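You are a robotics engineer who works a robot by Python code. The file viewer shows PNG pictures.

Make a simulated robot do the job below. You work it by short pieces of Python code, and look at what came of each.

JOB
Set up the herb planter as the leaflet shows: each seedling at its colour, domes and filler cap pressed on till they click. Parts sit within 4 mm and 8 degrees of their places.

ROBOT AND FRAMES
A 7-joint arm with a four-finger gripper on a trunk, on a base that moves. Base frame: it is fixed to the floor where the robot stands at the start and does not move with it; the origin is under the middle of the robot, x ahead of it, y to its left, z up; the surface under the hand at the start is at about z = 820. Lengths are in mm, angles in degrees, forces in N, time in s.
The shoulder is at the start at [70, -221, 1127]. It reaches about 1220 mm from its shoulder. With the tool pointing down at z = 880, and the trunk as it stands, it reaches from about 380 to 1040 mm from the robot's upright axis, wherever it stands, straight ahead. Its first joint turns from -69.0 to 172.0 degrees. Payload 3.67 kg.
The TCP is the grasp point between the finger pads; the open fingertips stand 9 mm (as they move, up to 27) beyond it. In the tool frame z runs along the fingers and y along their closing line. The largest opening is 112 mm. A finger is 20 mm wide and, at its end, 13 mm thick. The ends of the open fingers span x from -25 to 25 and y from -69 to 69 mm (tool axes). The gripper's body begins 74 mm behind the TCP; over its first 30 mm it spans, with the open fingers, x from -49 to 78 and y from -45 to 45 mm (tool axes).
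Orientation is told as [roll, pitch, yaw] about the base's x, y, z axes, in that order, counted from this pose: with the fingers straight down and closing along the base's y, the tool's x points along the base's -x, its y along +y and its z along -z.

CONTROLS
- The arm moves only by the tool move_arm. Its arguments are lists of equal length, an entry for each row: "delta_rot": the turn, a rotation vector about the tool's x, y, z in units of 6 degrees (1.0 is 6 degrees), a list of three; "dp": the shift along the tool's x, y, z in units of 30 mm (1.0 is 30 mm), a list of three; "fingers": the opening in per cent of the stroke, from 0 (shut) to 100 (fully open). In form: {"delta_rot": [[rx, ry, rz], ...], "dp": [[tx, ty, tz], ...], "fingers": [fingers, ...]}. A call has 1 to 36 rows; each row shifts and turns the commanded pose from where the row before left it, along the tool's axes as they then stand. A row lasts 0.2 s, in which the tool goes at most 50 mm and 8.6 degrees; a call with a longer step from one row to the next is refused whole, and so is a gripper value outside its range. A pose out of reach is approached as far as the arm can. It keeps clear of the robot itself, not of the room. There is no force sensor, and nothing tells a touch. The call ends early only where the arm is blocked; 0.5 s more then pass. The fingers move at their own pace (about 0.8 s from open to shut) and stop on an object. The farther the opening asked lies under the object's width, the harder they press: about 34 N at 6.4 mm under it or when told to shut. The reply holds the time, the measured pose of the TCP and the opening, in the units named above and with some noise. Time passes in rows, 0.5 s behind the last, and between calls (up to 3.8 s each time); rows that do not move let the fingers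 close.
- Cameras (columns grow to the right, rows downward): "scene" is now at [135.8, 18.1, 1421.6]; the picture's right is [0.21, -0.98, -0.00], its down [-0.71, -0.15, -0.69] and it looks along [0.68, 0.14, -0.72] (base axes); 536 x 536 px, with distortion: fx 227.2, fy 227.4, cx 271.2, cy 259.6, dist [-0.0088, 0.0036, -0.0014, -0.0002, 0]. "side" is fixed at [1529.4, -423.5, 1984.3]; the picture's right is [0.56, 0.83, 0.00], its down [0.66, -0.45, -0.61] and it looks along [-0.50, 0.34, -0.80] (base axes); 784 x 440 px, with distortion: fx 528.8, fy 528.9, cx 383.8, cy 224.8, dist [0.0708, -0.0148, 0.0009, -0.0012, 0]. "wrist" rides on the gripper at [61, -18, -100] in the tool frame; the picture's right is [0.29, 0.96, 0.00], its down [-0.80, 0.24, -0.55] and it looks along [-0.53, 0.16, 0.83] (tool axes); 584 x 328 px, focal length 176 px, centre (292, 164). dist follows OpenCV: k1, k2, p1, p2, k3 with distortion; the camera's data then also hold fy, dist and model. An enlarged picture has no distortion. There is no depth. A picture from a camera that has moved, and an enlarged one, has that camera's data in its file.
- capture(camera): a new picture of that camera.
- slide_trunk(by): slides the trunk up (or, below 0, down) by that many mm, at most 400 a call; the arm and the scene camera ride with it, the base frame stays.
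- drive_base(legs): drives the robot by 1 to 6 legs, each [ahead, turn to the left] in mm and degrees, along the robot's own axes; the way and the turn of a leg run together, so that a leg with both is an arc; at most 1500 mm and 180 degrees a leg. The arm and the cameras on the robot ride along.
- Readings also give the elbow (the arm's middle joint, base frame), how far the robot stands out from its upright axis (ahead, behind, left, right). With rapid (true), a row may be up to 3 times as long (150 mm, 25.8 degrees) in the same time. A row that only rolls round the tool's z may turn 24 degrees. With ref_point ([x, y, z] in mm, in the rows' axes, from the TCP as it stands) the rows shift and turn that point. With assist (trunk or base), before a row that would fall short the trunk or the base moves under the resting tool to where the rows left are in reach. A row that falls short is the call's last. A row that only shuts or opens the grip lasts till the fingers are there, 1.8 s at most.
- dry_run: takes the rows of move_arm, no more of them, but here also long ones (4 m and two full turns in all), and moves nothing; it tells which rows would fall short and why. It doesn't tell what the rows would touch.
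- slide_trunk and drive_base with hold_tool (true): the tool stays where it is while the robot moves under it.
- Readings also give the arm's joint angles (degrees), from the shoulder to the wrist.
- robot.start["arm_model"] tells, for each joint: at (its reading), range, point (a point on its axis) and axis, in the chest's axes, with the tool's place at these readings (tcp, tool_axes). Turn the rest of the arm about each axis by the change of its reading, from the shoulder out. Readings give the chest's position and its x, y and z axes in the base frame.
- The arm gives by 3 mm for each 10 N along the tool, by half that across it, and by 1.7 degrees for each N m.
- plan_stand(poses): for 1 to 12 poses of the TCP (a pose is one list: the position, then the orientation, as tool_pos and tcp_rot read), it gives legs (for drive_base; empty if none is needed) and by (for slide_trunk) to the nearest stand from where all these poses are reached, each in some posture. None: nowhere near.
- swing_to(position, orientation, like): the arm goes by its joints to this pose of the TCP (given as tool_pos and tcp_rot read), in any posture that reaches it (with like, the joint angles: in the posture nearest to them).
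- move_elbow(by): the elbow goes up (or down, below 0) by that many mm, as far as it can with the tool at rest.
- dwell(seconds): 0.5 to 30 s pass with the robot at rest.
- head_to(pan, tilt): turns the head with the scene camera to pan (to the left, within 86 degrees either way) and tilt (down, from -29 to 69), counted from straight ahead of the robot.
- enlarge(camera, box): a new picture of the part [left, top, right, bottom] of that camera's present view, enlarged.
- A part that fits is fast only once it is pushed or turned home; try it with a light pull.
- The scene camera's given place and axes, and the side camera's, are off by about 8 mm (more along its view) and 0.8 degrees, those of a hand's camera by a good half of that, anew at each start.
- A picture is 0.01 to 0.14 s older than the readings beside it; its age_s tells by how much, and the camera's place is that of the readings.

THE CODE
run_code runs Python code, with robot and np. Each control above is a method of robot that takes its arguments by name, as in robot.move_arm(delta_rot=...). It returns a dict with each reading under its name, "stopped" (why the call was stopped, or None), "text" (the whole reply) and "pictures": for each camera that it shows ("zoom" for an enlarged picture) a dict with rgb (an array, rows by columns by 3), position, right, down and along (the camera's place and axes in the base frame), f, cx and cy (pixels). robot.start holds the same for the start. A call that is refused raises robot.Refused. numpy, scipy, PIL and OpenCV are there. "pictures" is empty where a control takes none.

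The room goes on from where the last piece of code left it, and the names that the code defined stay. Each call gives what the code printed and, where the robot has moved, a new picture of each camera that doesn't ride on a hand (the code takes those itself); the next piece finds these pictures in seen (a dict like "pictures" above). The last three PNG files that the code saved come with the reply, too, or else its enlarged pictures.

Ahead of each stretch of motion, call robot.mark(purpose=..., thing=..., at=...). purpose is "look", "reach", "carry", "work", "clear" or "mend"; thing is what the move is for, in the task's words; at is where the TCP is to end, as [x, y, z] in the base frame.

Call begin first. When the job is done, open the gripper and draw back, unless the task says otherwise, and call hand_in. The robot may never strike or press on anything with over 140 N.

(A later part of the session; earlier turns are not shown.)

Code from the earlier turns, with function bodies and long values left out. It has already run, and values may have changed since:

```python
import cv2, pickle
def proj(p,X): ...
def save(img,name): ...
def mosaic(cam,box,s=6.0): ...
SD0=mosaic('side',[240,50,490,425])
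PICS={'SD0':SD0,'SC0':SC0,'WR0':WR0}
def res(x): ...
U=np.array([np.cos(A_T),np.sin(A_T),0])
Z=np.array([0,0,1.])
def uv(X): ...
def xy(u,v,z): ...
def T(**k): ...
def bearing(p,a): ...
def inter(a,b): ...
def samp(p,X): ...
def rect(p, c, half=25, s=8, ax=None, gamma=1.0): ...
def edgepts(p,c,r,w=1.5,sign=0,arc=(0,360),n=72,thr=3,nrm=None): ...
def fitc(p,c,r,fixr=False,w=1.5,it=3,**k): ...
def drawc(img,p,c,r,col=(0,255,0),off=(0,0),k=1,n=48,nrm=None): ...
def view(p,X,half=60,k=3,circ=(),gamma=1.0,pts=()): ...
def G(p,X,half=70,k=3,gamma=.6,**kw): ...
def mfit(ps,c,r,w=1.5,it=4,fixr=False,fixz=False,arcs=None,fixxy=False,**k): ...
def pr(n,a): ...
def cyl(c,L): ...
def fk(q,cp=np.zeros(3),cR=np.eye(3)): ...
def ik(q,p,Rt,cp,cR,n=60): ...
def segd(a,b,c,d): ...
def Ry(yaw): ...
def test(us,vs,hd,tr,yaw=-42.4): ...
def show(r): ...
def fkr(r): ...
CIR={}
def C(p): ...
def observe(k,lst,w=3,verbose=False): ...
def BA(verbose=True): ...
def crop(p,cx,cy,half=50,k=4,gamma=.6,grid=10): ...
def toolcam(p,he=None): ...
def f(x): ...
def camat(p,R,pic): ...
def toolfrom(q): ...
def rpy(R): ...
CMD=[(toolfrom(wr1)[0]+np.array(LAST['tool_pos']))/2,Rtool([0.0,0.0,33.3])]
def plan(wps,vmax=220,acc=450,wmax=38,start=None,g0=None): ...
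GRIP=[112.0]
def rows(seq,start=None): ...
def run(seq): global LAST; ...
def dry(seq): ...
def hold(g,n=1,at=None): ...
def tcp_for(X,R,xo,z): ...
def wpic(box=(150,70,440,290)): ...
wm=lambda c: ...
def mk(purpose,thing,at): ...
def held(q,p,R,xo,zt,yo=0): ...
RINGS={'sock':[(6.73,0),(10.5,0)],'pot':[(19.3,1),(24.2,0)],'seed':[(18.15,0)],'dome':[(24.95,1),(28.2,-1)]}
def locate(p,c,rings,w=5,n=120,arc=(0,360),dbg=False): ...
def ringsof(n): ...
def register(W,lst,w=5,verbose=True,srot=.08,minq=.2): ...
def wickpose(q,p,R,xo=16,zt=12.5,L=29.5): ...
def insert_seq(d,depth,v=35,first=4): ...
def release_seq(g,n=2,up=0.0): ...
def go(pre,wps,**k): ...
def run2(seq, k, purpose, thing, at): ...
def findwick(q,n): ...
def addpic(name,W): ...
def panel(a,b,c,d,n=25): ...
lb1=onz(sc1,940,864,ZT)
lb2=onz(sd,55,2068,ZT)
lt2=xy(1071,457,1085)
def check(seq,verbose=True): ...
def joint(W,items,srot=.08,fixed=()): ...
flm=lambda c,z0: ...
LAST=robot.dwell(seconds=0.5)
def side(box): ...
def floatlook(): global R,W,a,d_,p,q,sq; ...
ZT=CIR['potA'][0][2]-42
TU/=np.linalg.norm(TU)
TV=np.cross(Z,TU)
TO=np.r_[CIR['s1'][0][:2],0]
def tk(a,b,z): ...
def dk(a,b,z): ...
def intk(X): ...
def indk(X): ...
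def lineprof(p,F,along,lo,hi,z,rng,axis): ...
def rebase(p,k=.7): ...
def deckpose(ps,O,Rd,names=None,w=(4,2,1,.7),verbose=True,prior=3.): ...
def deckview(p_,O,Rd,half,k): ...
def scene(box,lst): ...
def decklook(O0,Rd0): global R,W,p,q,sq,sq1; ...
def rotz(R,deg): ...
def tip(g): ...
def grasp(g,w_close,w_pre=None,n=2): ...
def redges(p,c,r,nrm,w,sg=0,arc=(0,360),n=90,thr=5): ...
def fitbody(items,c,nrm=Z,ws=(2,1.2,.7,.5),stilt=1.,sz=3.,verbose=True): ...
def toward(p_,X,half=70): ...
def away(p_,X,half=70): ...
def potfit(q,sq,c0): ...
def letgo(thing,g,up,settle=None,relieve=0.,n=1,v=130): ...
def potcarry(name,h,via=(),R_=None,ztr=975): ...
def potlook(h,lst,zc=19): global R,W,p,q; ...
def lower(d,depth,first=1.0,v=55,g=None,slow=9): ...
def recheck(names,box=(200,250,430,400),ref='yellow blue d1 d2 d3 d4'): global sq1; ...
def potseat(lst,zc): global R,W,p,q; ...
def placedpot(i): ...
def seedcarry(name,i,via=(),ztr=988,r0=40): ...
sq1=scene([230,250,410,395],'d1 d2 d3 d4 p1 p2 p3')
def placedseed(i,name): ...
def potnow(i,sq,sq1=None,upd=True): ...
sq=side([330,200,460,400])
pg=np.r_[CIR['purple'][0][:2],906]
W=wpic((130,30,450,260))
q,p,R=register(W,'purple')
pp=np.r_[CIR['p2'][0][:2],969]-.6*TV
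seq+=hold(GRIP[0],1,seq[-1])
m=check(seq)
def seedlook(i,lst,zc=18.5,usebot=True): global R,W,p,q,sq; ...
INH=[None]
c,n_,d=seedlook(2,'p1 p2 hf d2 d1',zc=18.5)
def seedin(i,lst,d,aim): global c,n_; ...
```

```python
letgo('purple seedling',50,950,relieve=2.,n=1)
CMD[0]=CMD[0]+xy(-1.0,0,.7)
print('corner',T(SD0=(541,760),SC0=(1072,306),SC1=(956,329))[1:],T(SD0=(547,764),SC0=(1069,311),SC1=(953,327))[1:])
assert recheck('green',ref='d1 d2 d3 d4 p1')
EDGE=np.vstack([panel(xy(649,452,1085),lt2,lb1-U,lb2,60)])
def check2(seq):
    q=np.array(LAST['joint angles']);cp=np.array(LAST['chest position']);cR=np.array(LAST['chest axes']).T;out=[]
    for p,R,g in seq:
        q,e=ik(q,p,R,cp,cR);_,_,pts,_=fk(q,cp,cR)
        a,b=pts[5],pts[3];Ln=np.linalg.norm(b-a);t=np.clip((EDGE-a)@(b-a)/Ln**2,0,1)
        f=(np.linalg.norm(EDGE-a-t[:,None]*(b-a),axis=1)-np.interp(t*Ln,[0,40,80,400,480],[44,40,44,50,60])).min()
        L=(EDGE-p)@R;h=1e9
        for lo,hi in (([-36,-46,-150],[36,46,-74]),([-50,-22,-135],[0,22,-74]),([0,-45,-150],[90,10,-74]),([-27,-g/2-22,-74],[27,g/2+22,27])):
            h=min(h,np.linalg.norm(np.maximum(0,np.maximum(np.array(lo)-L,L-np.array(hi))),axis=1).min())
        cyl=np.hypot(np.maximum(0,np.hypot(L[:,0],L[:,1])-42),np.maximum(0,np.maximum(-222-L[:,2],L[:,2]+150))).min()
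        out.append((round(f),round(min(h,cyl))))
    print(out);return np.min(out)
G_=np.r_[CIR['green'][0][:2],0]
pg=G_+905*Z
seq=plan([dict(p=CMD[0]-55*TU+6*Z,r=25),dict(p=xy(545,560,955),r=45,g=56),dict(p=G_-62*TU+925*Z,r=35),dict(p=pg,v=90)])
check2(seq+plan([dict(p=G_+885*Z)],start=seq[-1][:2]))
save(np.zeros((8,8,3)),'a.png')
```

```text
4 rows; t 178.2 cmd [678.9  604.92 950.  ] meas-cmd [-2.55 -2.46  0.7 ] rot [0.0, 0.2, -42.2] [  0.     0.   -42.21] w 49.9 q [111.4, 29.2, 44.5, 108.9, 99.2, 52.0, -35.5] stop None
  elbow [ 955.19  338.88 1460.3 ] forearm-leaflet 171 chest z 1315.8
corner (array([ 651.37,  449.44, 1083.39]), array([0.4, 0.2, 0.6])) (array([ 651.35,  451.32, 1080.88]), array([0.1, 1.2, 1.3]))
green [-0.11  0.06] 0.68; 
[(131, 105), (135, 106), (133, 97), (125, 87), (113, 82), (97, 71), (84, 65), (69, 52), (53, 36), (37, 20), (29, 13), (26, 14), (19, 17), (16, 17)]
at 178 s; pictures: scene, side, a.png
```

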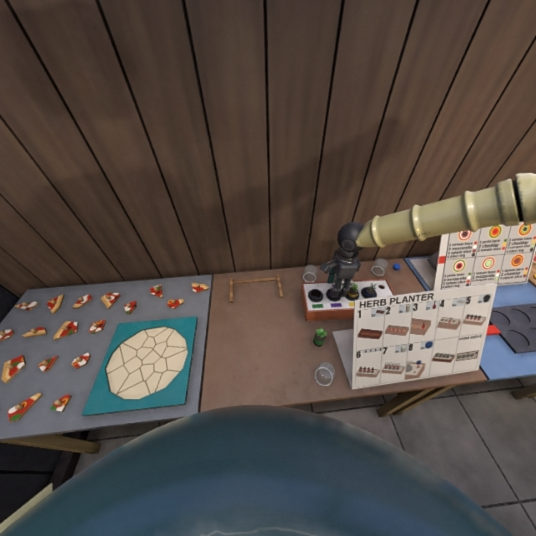

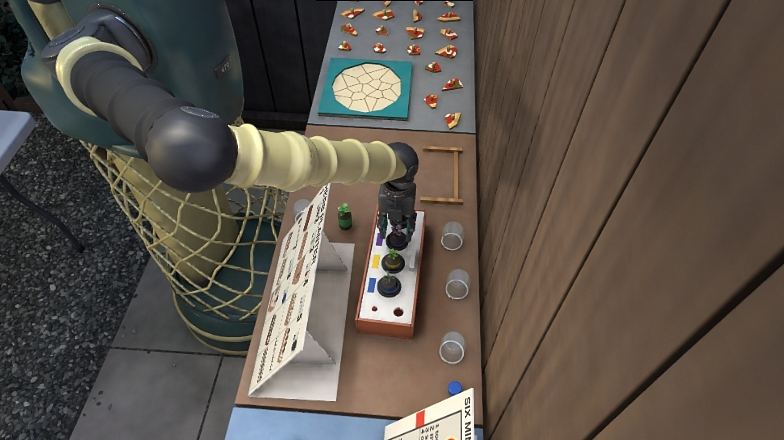

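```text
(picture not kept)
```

```python
sq=side([300,110,460,250]);S1=mosaic('scene',[300,190,420,305]);S1['e']=sq1['e'];s1_=C(S1)
p_,R_,pts,axs=fkr(LAST);a,b=pts[5],pts[3];dv=(b-a)/np.linalg.norm(b-a)
ims=[]
for P_ in (sq,s1_):
    im=np.ascontiguousarray((255*(P_['rgb']/255.)**.6).astype(np.uint8))
    for t,r_ in ((0,44),(40,40),(80,44),(160,45.5),(240,47)):
        c_=a+t*dv;dist=(c_-P_['position'])@P_['along'];vv=c_-P_['position'];vv/=np.linalg.norm(vv);e1=np.cross(vv,Z);e1/=np.linalg.norm(e1);e2=np.cross(vv,e1)
        for th in np.linspace(0,6.28,40): x,y=proj(P_,c_+r_*(np.cos(th)*e1+np.sin(th)*e2))[0];cv2.circle(im,(int(x),int(y)),1,(0,255,0),-1)
    for lo,hi in (([-36,-46,-150],[36,46,-74]),([-50,-22,-135],[0,22,-74])):
        for x in(lo[0],hi[0]):
            for y in(lo[1],hi[1]):
                for z in(lo[2],hi[2]): u_,v_=proj(P_,p_+R_@[x,y,z])[0];cv2.circle(im,(int(u_),int(v_)),3,(255,0,255),-1)
    ims.append(cv2.resize(im,None,fx=800/im.shape[0],fy=800/im.shape[0]))
save(np.hstack([i[:799] for i in ims]),'a.png')
```

```text
at 178 s; pictures: a.png
```

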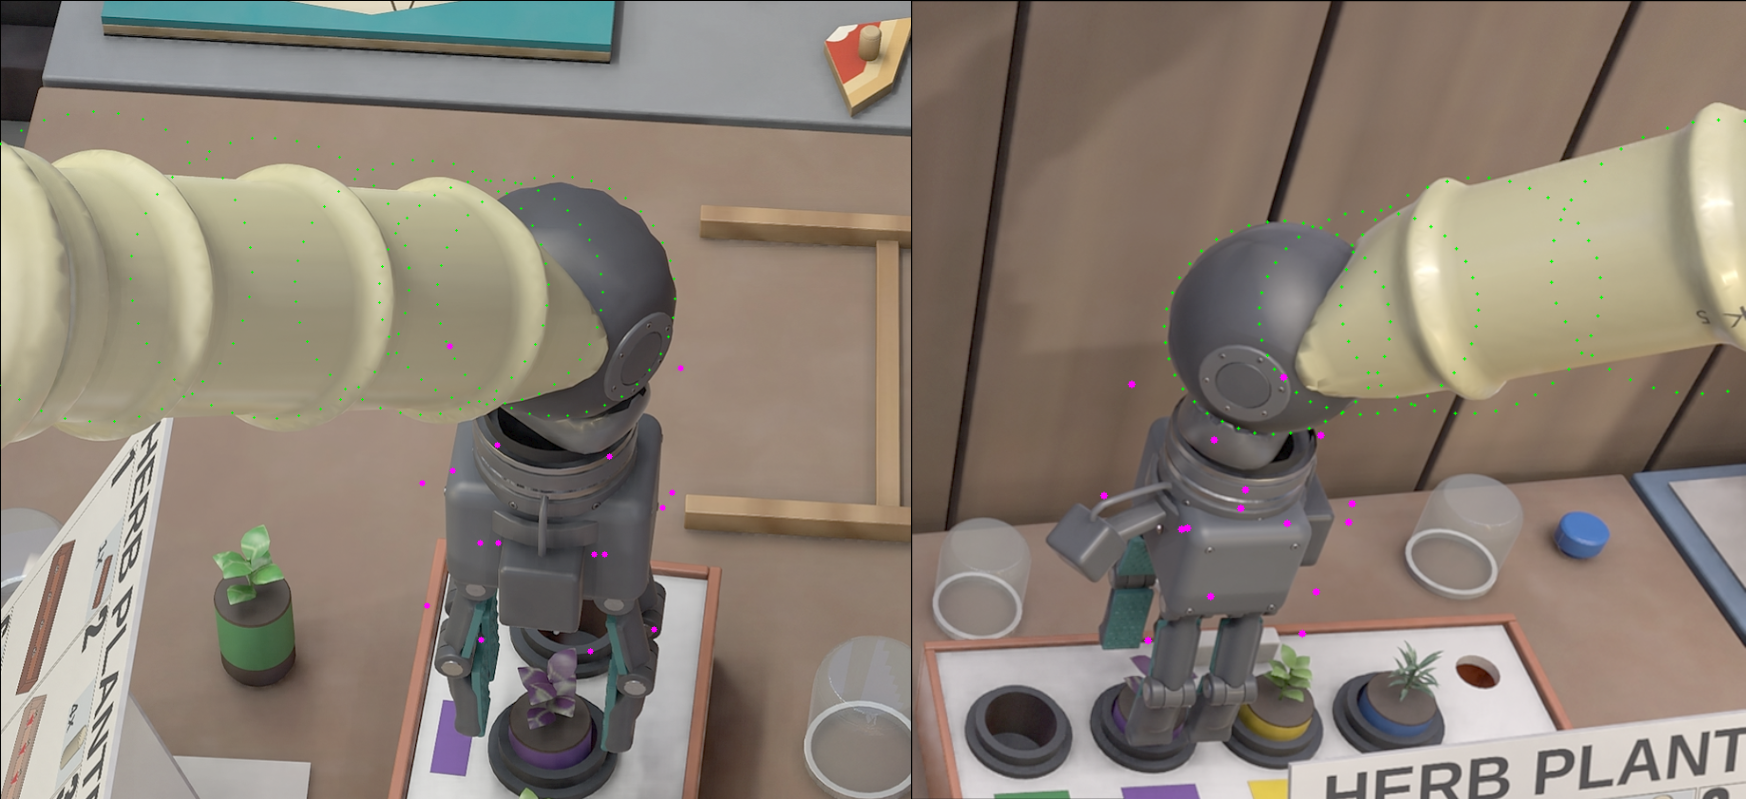

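```python
mk('reach','green seedling',G_+886*Z)
run(seq)
W=wpic((130,30,450,260));q,p,R=register(W,'green d4');c=CIR['green'][0];print('in tool',R.T@(c-p))
check2(plan([dict(p=G_+885*Z)]))
S1=mosaic('scene',[290,260,380,350])
save(np.hstack([cv2.resize(W['rgb'],None,fx=.4,fy=.4,interpolation=cv2.INTER_AREA)[:530],S1['rgb'][:530]]),'a.png')
```

```text
11 rows; t 180.8 cmd [590.12 458.55 905.  ] meas-cmd [ 1.09 -1.53 -0.3 ] rot [0.0, 0.1, -42.2] [  0.     0.   -42.21] w 56.1 q [111.7, 23.4, 39.0, 127.2, 81.1, 45.0, -6.3] stop None
  elbow [ 917.13  369.25 1470.2 ] forearm-leaflet 72 chest z 1315.8
e-e0 [ 0.74  0.99  0.07 -0.01  0.01  0.02] res [('green', 0.68, [-0.1, -0.02]), ('d4', 1.0, [0.05, -0.01])]
tool [592.27 457.73 904.53] [ -0.01   0.1  -42.23] minus cmd [ 2.15 -0.82 -0.47]
in tool [ 2.12  0.71 36.94]
[(26, 14), (19, 17), (16, 17)]
at 181 s; pictures: scene, side, a.png
```

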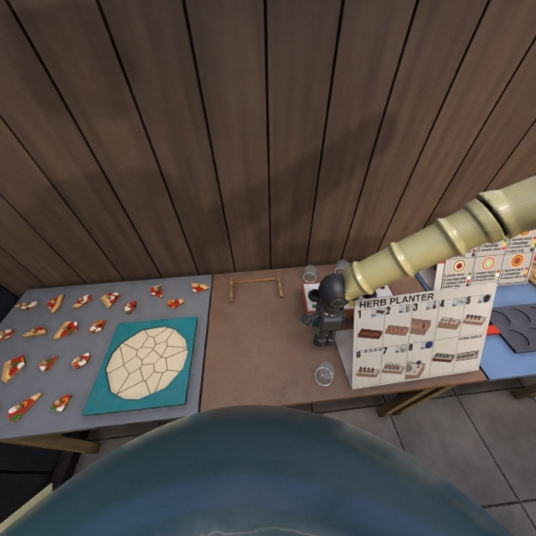

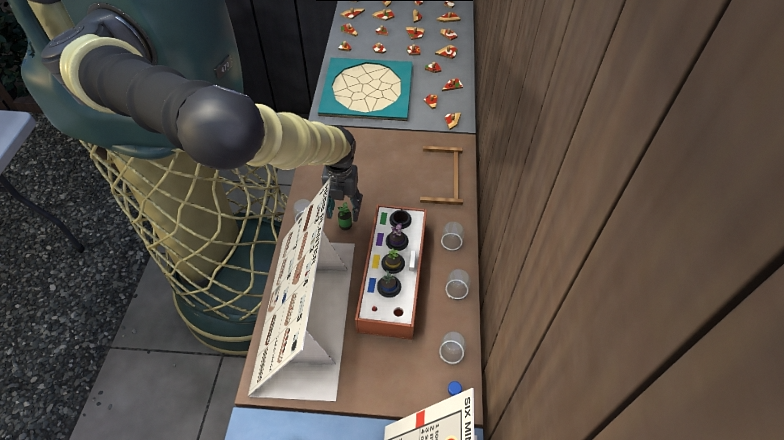

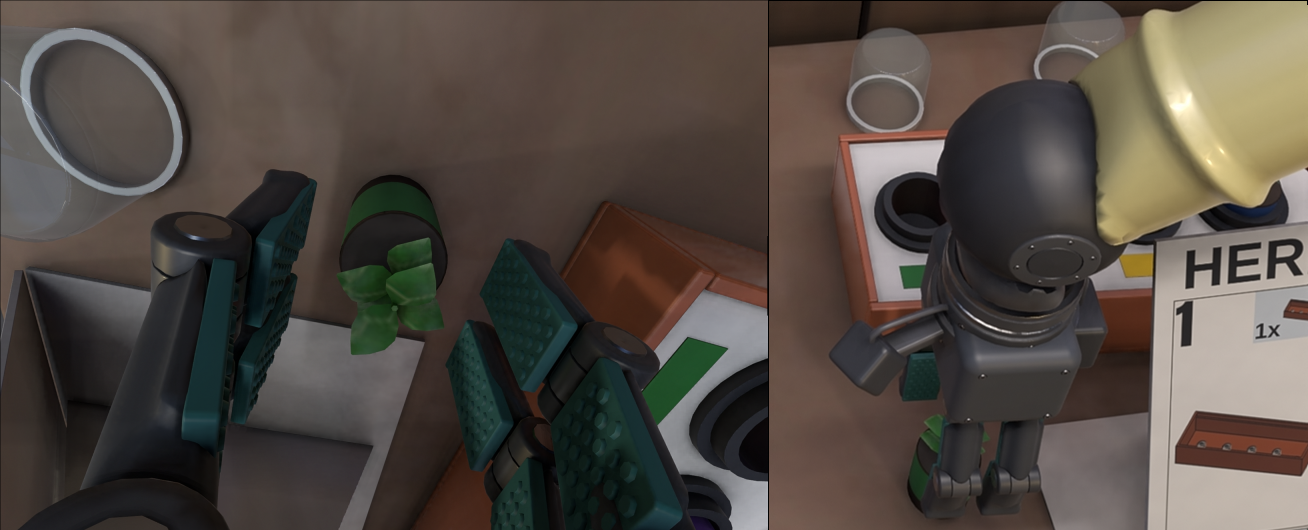

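```python
rebase(p,.5)
grasp(G_+886*Z,28,w_pre=46)
pp=np.r_[CIR['p1'][0][:2],969]-.4*TV
mk('carry','green seedling',np.r_[pp[:2],924])
seq=plan([dict(p=G_+900*Z,r=10),dict(p=xy(568,468,945),r=25),dict(p=xy(572,505,988),r=35),dict(p=np.r_[pp[:2],987],r=14),dict(p=pp,v=80)]);seq+=hold(GRIP[0],1,seq[-1])
assert check2(seq)>=12
run(seq)
c,n_,d=seedlook(1,'p1 hf d2 d1',zc=18.5)
```

```text
5 rows; t 182.5 cmd [590.12 458.55 886.  ] meas-cmd [-0.99  0.38  0.  ] rot [-0.1, 0.1, -42.2] [  0.     0.   -42.21] w 34.5 q [109.8, 22.5, 38.6, 126.0, 79.4, 44.4, -5.1] stop None
  elbow [ 910.82  375.08 1456.7 ] forearm-leaflet 61 chest z 1315.8
[(22, 17), (42, 19), (74, 30), (101, 36), (119, 48), (137, 75), (154, 100), (154, 110), (150, 110), (150, 110)]
10 rows; t 184.7 cmd [608.47 609.68 969.  ] meas-cmd [-0.98 -0.8   2.1 ] rot [-0.1, 0.1, -42.2] [  0.     0.   -42.21] w 34.5 q [112.7, 22.6, 46.4, 109.2, 102.0, 51.9, -30.3] stop None
  elbow [ 908.51  365.58 1482.1 ] forearm-leaflet 193 chest z 1315.8
skip d2 0.08
e-e0 [-0.1   0.13  0.94  0.01 -0.03 -0.04] res [('p1', 0.47, [-0.12, -0.19]), ('hf', 0.79, [-0.13, 0.0]), ('d1', 0.98, [0.07, 0.11])]
tool [607.7 609.3 969.9] [ -0.11   0.07 -42.24] minus cmd [-0.76 -0.38  0.9 ]
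fit [(76, 0.11, 0.11), (81, 0.09, 0.14), (88, -0.04, 0.04), (85, 0.0, 0.14), (90, -0.05, 0.05)] tilt(TU,TV) [0.05 0.2 ]
top in tool [-0.32  0.05 18.83] top [ -1.26   1.41 951.07] bottom [ -1.31   1.24 902.77] pot [ -0.81   2.21 895.19]
at 185 s; pictures: scene, side, a.png
```

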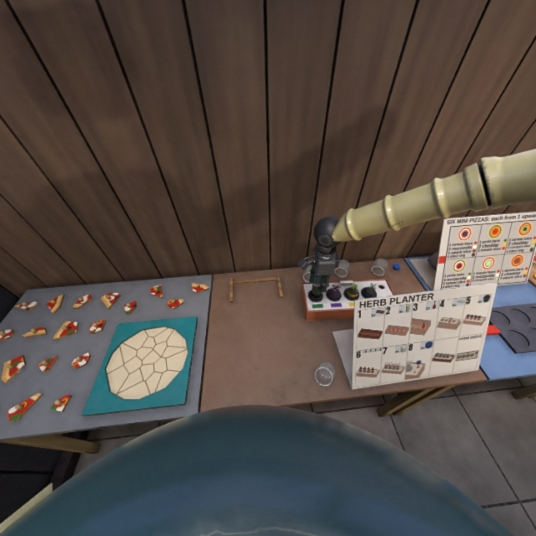

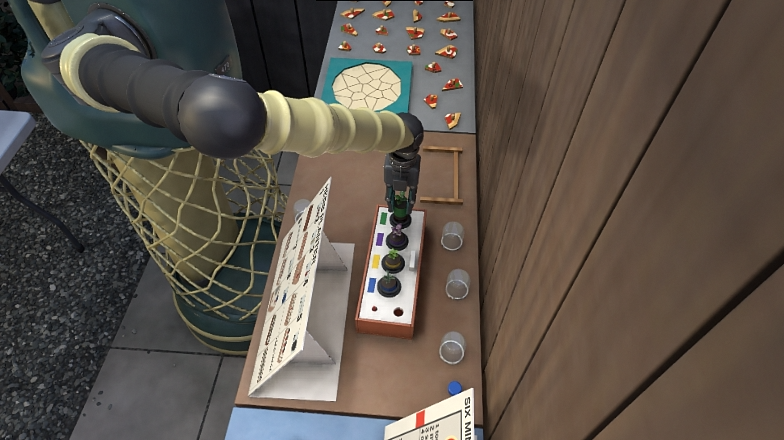

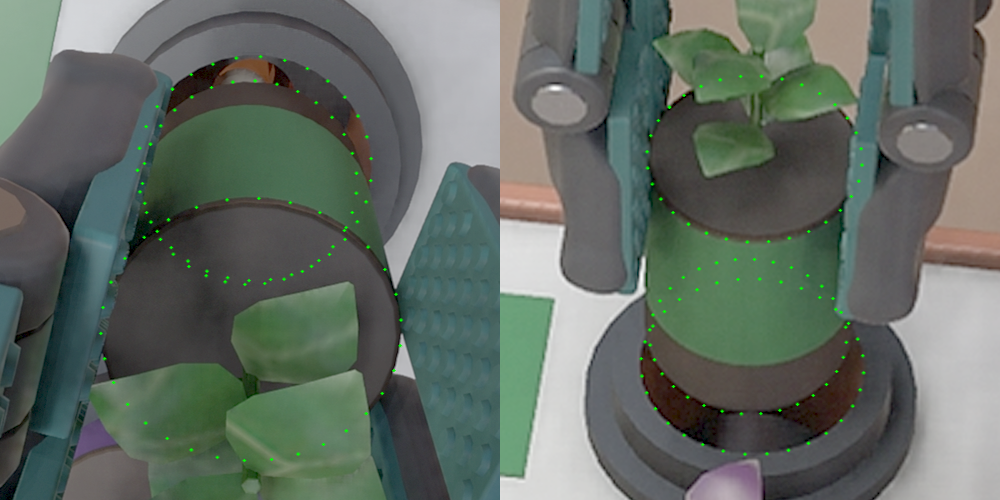

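```python
seedin(1,'p1 hf d1',.4*TU+.5*TV,tk(-.2,.6,0))
```

```text
3 rows; t 185.5 cmd [608.89 610.16 957.53] meas-cmd [-1.69 -0.61 -0.43] rot [-0.1, 0.0, -42.2] [  0.     0.   -42.21] w 34.5 q [111.8, 22.3, 45.9, 108.8, 101.2, 51.3, -30.0] stop None
  elbow [ 905.45  373.92 1475.5 ] forearm-leaflet 185 chest z 1315.8
e-e0 [ 0.03  1.38 -0.15 -0.01  0.01  0.01] res [('p1', 0.44, [-0.08, 0.01]), ('hf', 0.68, [0.1, 0.21]), ('d1', 0.99, [0.04, -0.05])]
tool [609.01 610.25 958.  ] [ -0.1   -0.02 -42.24] minus cmd [0.12 0.09 0.47]
in-hand shift [-1.19  0.14  0.  ] 0.68
top in tool [-1.51  0.19 18.83] top [  1.22   2.56 939.17] bottom [  1.22   2.56 890.87] pot [ -0.81   2.21 895.19]
NOT IN
at 186 s; pictures: scene, side, a.png
```

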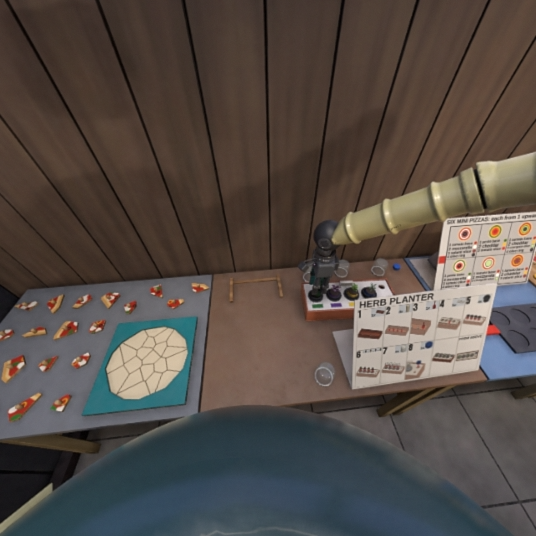

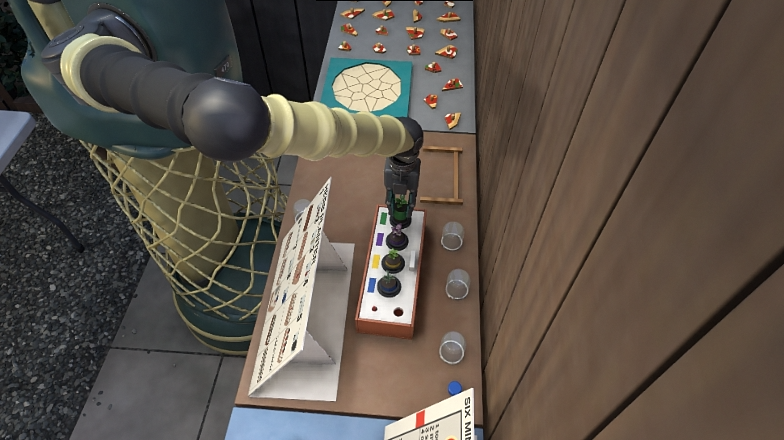

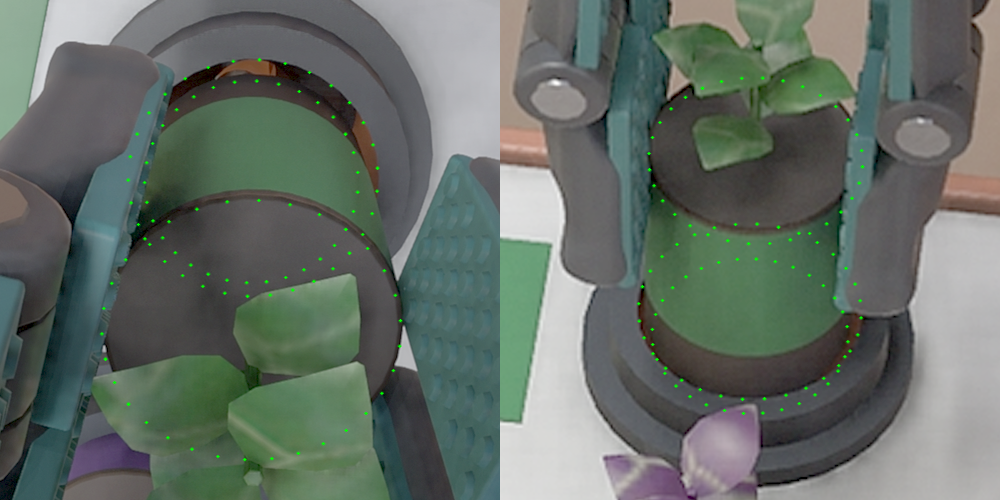

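```python
c=p+R@INH[0];e=tk(-.2,.6,0)-c;e[2]=0;print(intk(c))
run(plan([dict(p=CMD[0]+.7*e-(c[2]-906+1.8)*Z,v=50)]))
W=wpic((100,20,480,290));q,p,R=register(W,'p1 hf d1',w=4);print(intk(p+R@INH[0]))
save(view(q,p+R@INH[0],300,1,circ=[(p+R@INH[0],18.05)],gamma=.6),'a.png')
```

```text
[  0.03   2.43 939.17]
5 rows; t 186.9 cmd [608.67 608.89 922.56] meas-cmd [-2.56 -2.43  2.04] rot [-0.1, 0.1, -42.2] [  0.     0.   -42.21] w 34.5 q [109.3, 21.3, 44.7, 107.8, 98.8, 49.3, -28.6] stop None
  elbow [ 902.37  382.12 1456.5 ] forearm-leaflet 164 chest z 1315.9
skip hf 0
e-e0 [ 0.92  0.98  0.61 -0.01 -0.   -0.01] res [('p1', 0.4, [-0.08, -0.25]), ('d1', 0.94, [0.01, 0.07])]
tool [607.54 608.43 924.25] [ -0.07   0.02 -42.23] minus cmd [-1.13 -0.46  1.69]
[ -1.36   0.54 905.42]
at 187 s; pictures: scene, side, a.png
```

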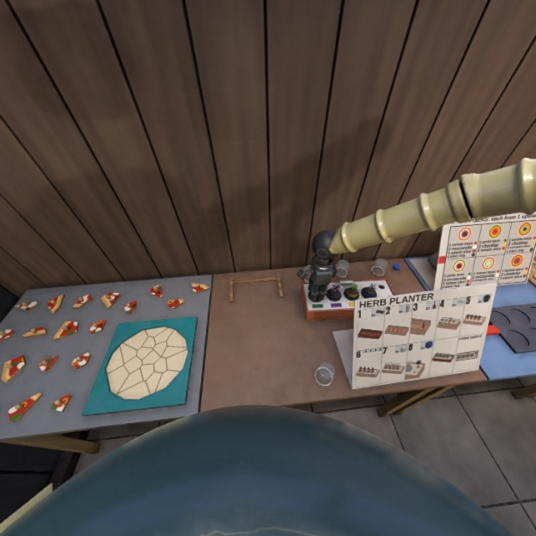

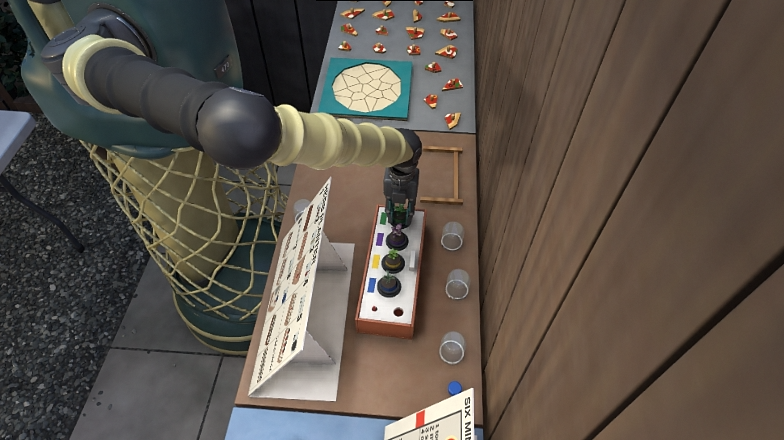

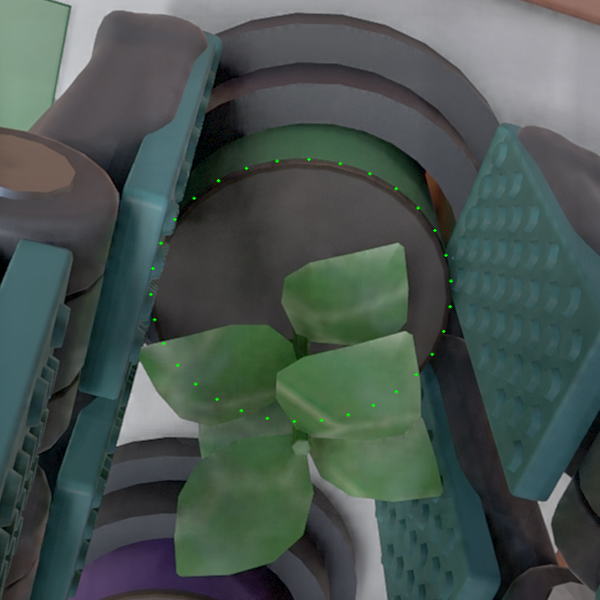

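```python
letgo('green seedling',52,950,settle=.7*TU+.5*Z,relieve=1.5,n=1)
assert recheck('d4 d1 d2 d3',ref='d1 d2 d3 d4')
c=CIR['d4'][0];c2=CIR['d2'][0]
dm=lambda c:[(np.r_[c[:2],ZT+h],r,48) for h,r in((0,28.2),(30,27),(56,27),(66,19))]
save(np.hstack([view(sq1,c+30*Z,100,4,circ=dm(c),gamma=.8),view(C(PICS['WR8']),CIR['d3'][0]+20*Z,500,.8,circ=dm(CIR['d3'][0]),gamma=.7)]),'a.png')
save(view(C(PICS['WR6']),c+30*Z,330,1.4,circ=dm(c),gamma=.7),'b.png')
pg=np.r_[c[:2],912]
seq=plan([dict(p=CMD[0]-58*TU+6*Z,r=30),dict(p=xy(540,480,952),r=60,g=68),dict(p=xy(556,365,938),r=25),dict(p=pg+10*Z,r=10),dict(p=pg,v=100)])
full=seq+plan([dict(p=np.r_[c[:2],872])],start=seq[-1][:2],g0=68)
check2(full);check(full);dry(full)
```

```text
5 rows; t 188.3 cmd [609.36 608.86 950.  ] meas-cmd [-1.32 -0.81  1.5 ] rot [-0.1, 0.1, -42.2] [  0.     0.   -42.21] w 52.2 q [111.4, 22.3, 45.7, 108.8, 100.6, 50.8, -29.7] stop None
  elbow [ 906.15  375.91 1468.3 ] forearm-leaflet 181 chest z 1315.8
d4 [-0.02  0.04] 0.98; d1 [-0.1  -0.26] 0.27; d2 [-0.02 -0.04] 0.5; d3 [0.16 0.06] 0.6; 
Traceback (most recent call last):
  File "code101", line 2, in <module>
    assert recheck('d4 d1 d2 d3',ref='d1 d2 d3 d4')
           ~~~~~~~^^^^^^^^^^^^^^^^^^^^^^^^^^^^^^^^^
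AssertionError
at 188 s; pictures: scene, side, 1795_zoom.png, 1796_zoom.png, 1797_zoom.png
```

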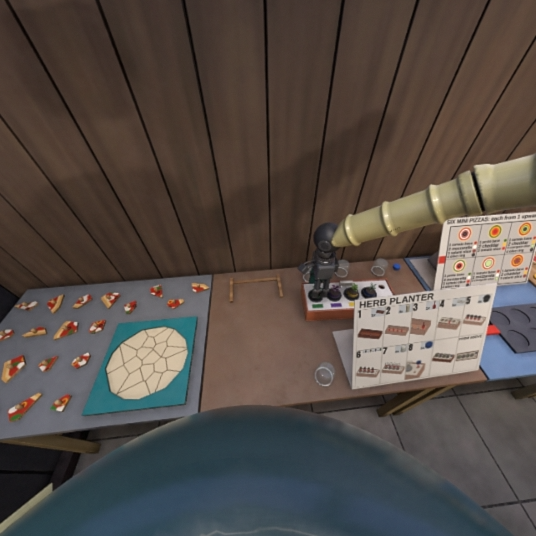

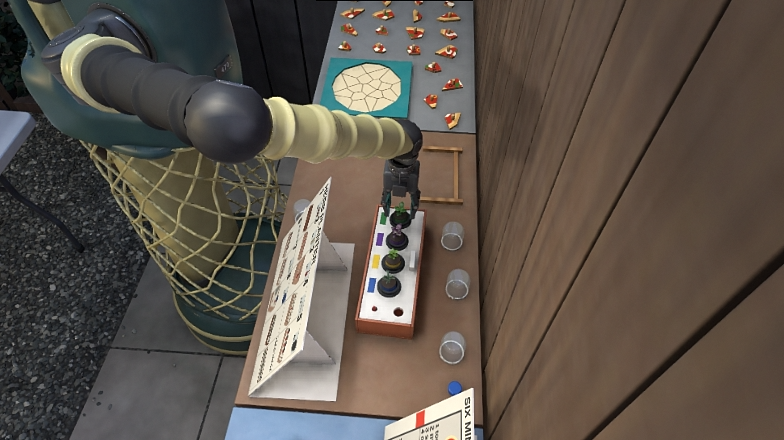

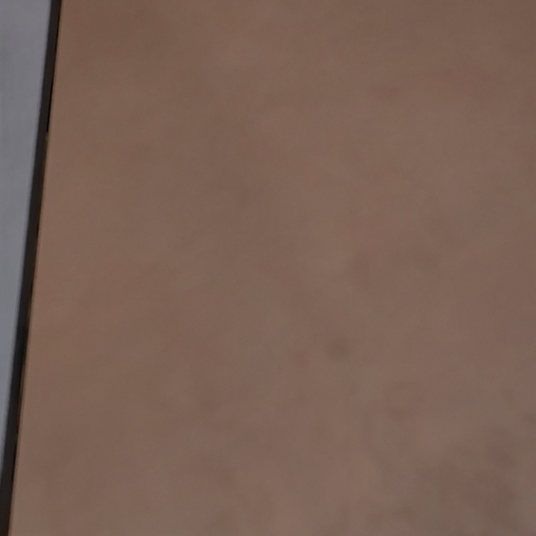

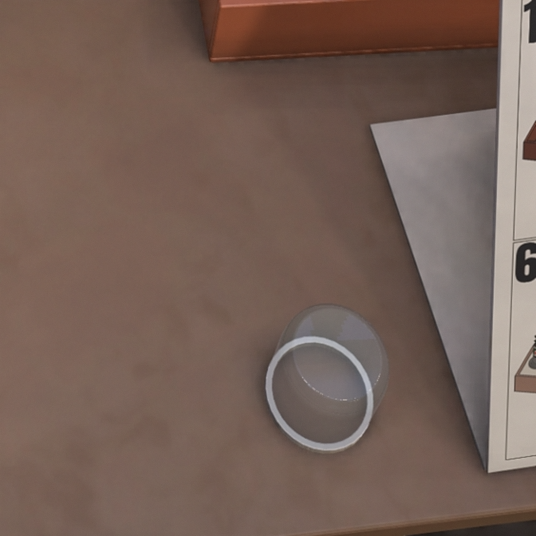

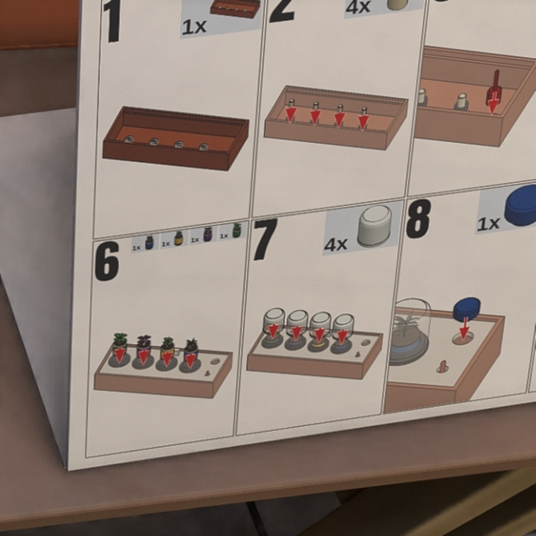

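```python
c=CIR['d4'][0];c2=CIR['d2'][0]
dm=lambda c:[(np.r_[c[:2],ZT+h],r,48) for h,r in((0,28.2),(30,27),(56,27),(66,19))]
save(np.hstack([view(sq1,c+30*Z,100,3.5,circ=dm(c),gamma=.8),view(C(PICS['WR9']),c2+30*Z,350,1,circ=dm(c2),gamma=.7)]),'a.png')
pg=np.r_[c[:2],912]
seq=plan([dict(p=CMD[0]-58*TU+6*Z,r=30),dict(p=xy(540,480,952),r=60,g=68),dict(p=xy(556,365,938),r=25),dict(p=pg+10*Z,r=10),dict(p=pg,v=100)])
full=seq+plan([dict(p=np.r_[c[:2],872])],start=seq[-1][:2],g0=68)
check2(full);check(full);dry(full)
```

```text
[(138, 110), (143, 117), (143, 116), (129, 94), (111, 73), (96, 57), (90, 52), (94, 48), (101, 44), (96, 36), (93, 34), (89, 31), (80, 25), (76, 23)]
clear: forearm 60 hand 19 wall 169 q [108.  23.  35. 138.  61.  47.  14.] err 0.0
14 every row is in reach
at 188 s; pictures: scene, side, a.png
```

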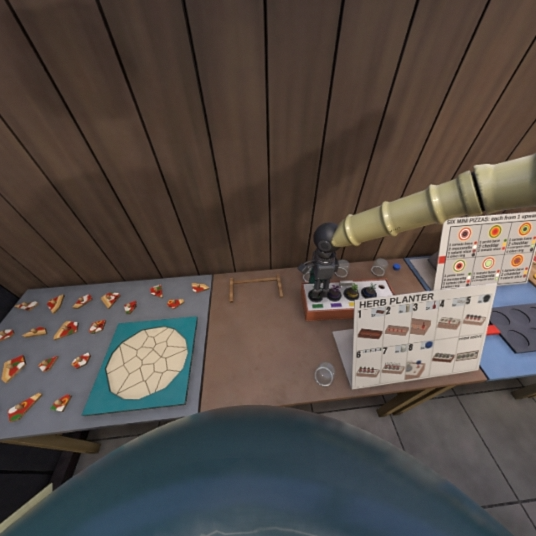

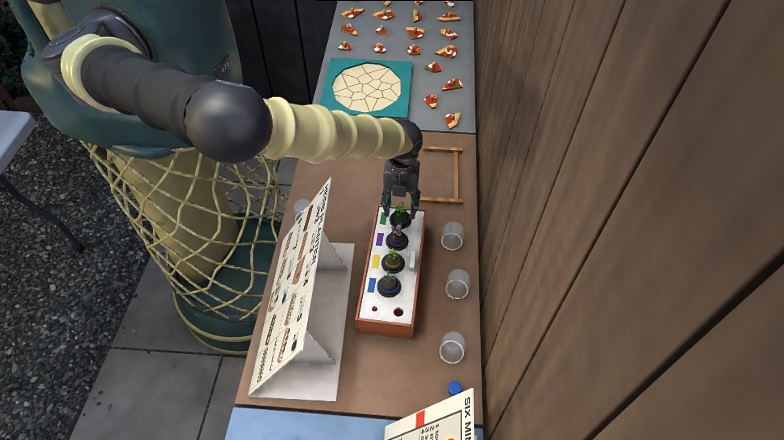

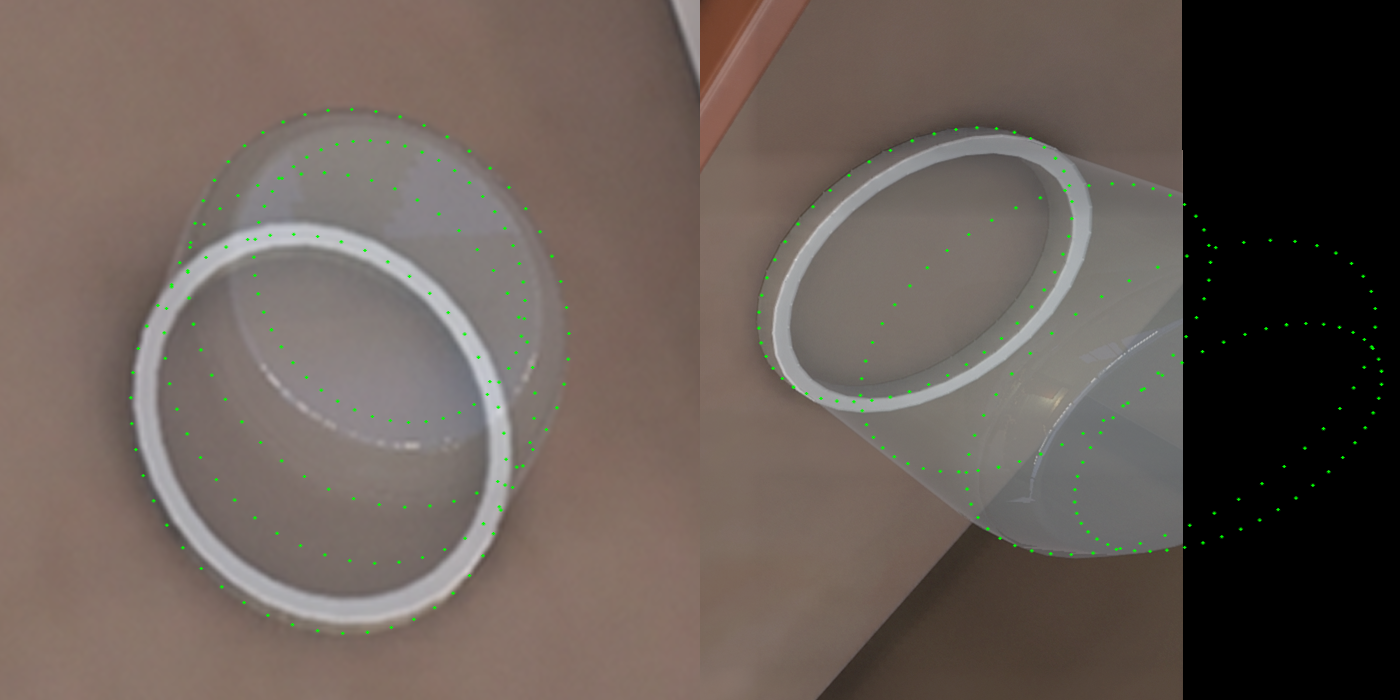

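```python
mk('reach','first dome',np.r_[pg[:2],873])
run(seq)
W=wpic((130,30,450,260));q,p,R=register(W,'d4');c=CIR['d4'][0];print('in tool',R.T@(c-p))
sq=side([330,190,460,330])
for i in range(1,5):
    a=potnow(i,sq);CIR['p%d'%i][0]=np.r_[a[:2],895.3]
    a=locate(sq,np.r_[a[:2],905.8],[(18.05,0)],w=3.5,arc=(-100,100));print('   seed',intk(a[0]),round(a[1],2))
for n in('hs','hf'): CIR[n][0]=locate(sq,CIR[n][0],ringsof(n),w=2)[0];print(n,intk(CIR[n][0]))
save(view(sq,tk(110,0,900),300,1.3,gamma=.7),'a.png')
```

```text
11 rows; t 190.9 cmd [578.99 345.24 912.  ] meas-cmd [-2.94  2.37  1.7 ] rot [0.0, 0.0, -42.3] [  0.     0.   -42.21] w 68.3 q [112.4, 23.7, 36.6, 140.7, 67.2, 46.9, 11.7] stop None
  elbow [ 920.3   362.68 1471.4 ] forearm-leaflet 135 chest z 1315.7
e-e0 [-0.93  0.58  0.13 -0.01 -0.02 -0.  ] res [('d4', 0.98, [-0.02, 0.02])]
tool [577.51 346.27 913.62] [  0.02  -0.04 -42.28] minus cmd [-1.47  1.03  1.62]
in tool [-1.46 -0.98 89.7 ]
pot 1 [  1.68   2.38 887.3 ] 0.28 [ -0.73   2.13 895.3 ] 0.79 [ -0.76   2.11 882.6 ] 0.72
   seed [ -1.05   1.22 905.8 ] 0.7
pot 2 [ 68.39   1.55 887.3 ] 0.74 [ 68.36   1.56 895.3 ] 0.84 [ 65.16   1.2  882.6 ] 0.76
   seed [ 68.58   0.06 905.8 ] 0.77
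pot 3 [136.2   -0.09 887.3 ] 0.78 [136.22  -0.07 895.3 ] 0.89 [136.14  -0.09 882.6 ] 0.92
   seed [138.02   0.07 905.8 ] 0.57
pot 4 [202.7  -1.2 887.3] 0.82 [202.67  -1.2  895.3 ] 0.82 [202.6   -1.22 882.6 ] 1.0
   seed [202.26  -3.17 905.8 ] 0.77
hs [265.18 -27.2  882.3 ]
hf [265.21  28.8  882.26]
at 191 s; pictures: scene, side, a.png
```

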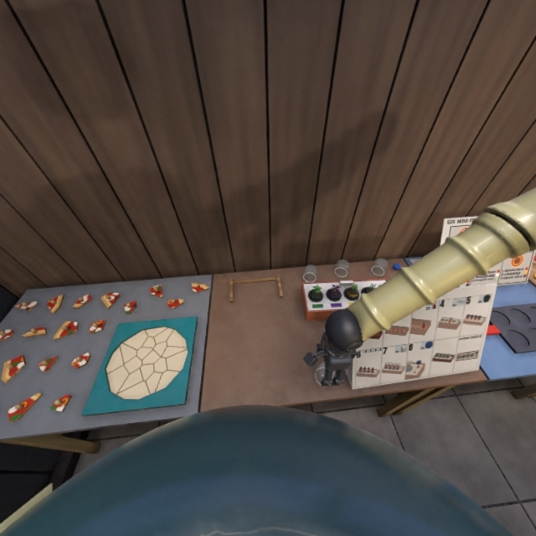

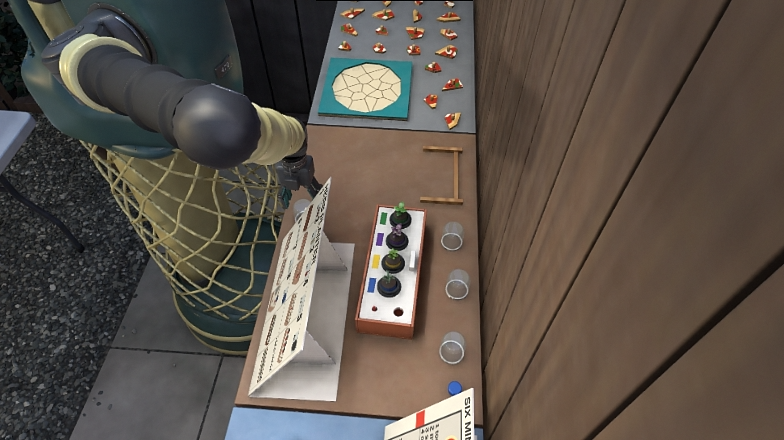

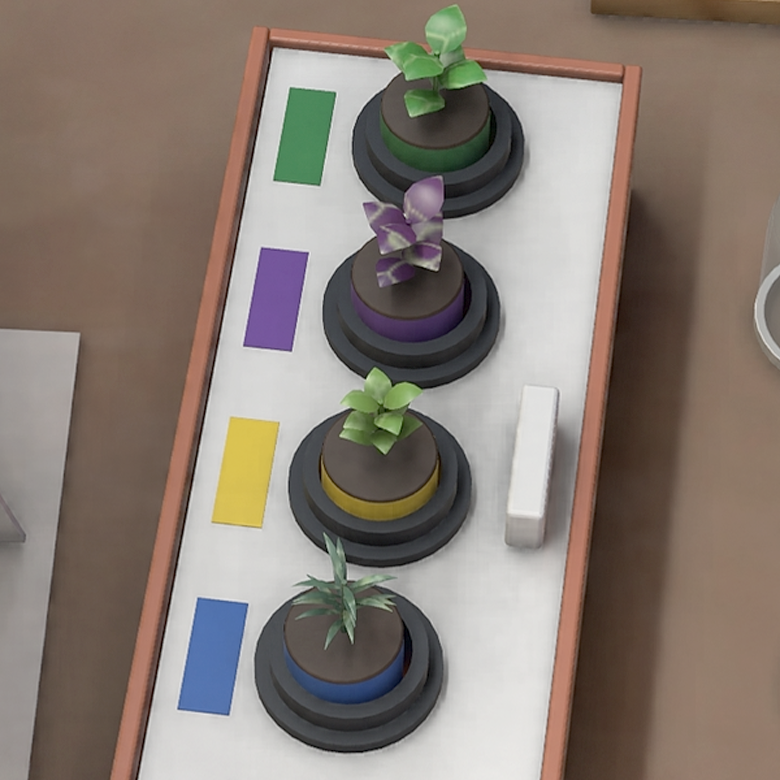

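```python
CIR['p1'][0]=tk(-.75,2.12,895.3)
rebase(p,.4)
g=np.r_[CIR['d4'][0][:2],873.0]
grasp(g,45,w_pre=64)
ZB=53.8
pp=np.r_[CIR['p1'][0][:2],895.3+ZB+6]
mk('carry','first dome',np.r_[pp[:2],887.3+ZB])
seq=plan([dict(p=g+22*Z,r=15),dict(p=xy(545,400,960),r=50),dict(p=xy(548,520,1022),r=50),dict(p=np.r_[pp[:2],1022],r=14),dict(p=pp+25*Z,v=90,r=0),dict(p=pp,v=50)]);seq+=hold(GRIP[0],1,seq[-1])
assert check2(seq)>=18
run(seq)
RINGS['potf']=[(24.2,0)]
def domelook(i,lst,zb=None,first=False):
    global W,q,p,R,sq
    W=wpic((100,20,480,290));q,p,R=register(W,lst,w=4)
    X=CIR['p%d'%i][0];pq=proj(SD0|dict(f=528.8,cx=383.8,cy=224.8),X)[0];sq=side([pq[0]-65,pq[1]-50,pq[0]+65,pq[1]+23])
    c0=p+R@([0.3,0,ZB-4.7] if first else INH[0])
    best=max(((locate(q,c0+dz*Z,[(24.95,1),(28.2,-1)],w=2,arc=toward(q,c0,70))) for dz in ((-2,0,2) if first else (0,))),key=lambda a:a[1]);c=best[0]
    it=[(q,0,24.95,1,toward(q,c,55)),(q,0,28.2,-1,toward(q,c,55)),(sq,0,24.95,1,toward(sq,c,55)),(sq,0,28.2,-1,toward(sq,c,55)),(q,0,24.95,1,away(q,c,50)),(q,0,28.2,-1,away(q,c,50))]
    c,n_=fitbody(it,c,ws=(1.5,1,.7,.5),stilt=.5)
    print('ring in tool',R.T@(c-p),'ring top',intk(c),'pot',intk(X))
    if first: INH[0]=R.T@(c-p)
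    cc=[(c,24.95),(c,28.2),(X,24.2)]
    save(np.hstack([view(q,c,300,1.1,circ=cc,gamma=.6),view(sq,c,110,3,circ=cc,gamma=.6)]),'a.png');return c,n_,X-c
c,n_,d=domelook(1,'d1 d2 hf p2',first=True)
```

```text
6 rows; t 193.2 cmd [578.99 345.24 873.  ] meas-cmd [ 0.44 -0.68  1.6 ] rot [-0.1, 0.1, -42.2] [  0.     0.   -42.21] w 53.8 q [107.6, 23.3, 35.5, 138.5, 62.2, 47.4, 13.5] stop None
  elbow [ 920.81  376.13 1431.4 ] forearm-leaflet 117 chest z 1314.6
[(80, 25), (86, 31), (93, 42), (103, 50), (114, 52), (132, 53), (150, 64), (162, 74), (175, 95), (180, 109), (169, 110), (158, 110), (152, 110), (146, 110), (142, 110), (142, 110)]
16 rows; t 196.6 cmd [608.55 609.99 955.1 ] meas-cmd [-2.29 -1.98 -0.4 ] rot [-0.1, 0.1, -42.2] [  0.     0.   -42.21] w 53.8 q [112.0, 21.9, 45.3, 108.9, 101.4, 50.5, -29.8] stop None
  elbow [ 900.93  375.66 1476.7 ] forearm-leaflet 183 chest z 1315.2
skip d2 0.12
skip p2 0.12
e-e0 [ 0.73  0.84  0.09 -0.01  0.02  0.02] res [('d1', 0.93, [-0.04, -0.04]), ('hf', 0.44, [0.27, -0.17])]
tool [607.17 608.66 955.25] [ -0.04   0.05 -42.24] minus cmd [-1.38 -1.33  0.15]
fit [(90, -0.05, 0.05), (50, 0.15, 0.15), (90, -0.1, 0.1), (85, 0.2, 0.2), (32, 0.3, 0.3), (33, -0.09, 0.09)] tilt(TU,TV) [0.31 1.54]
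ring in tool [ 0.18 -0.24 49.04] ring top [ -2.28   0.45 906.21] pot [ -0.75   2.12 895.3 ]
at 197 s; pictures: scene, side, a.png
```

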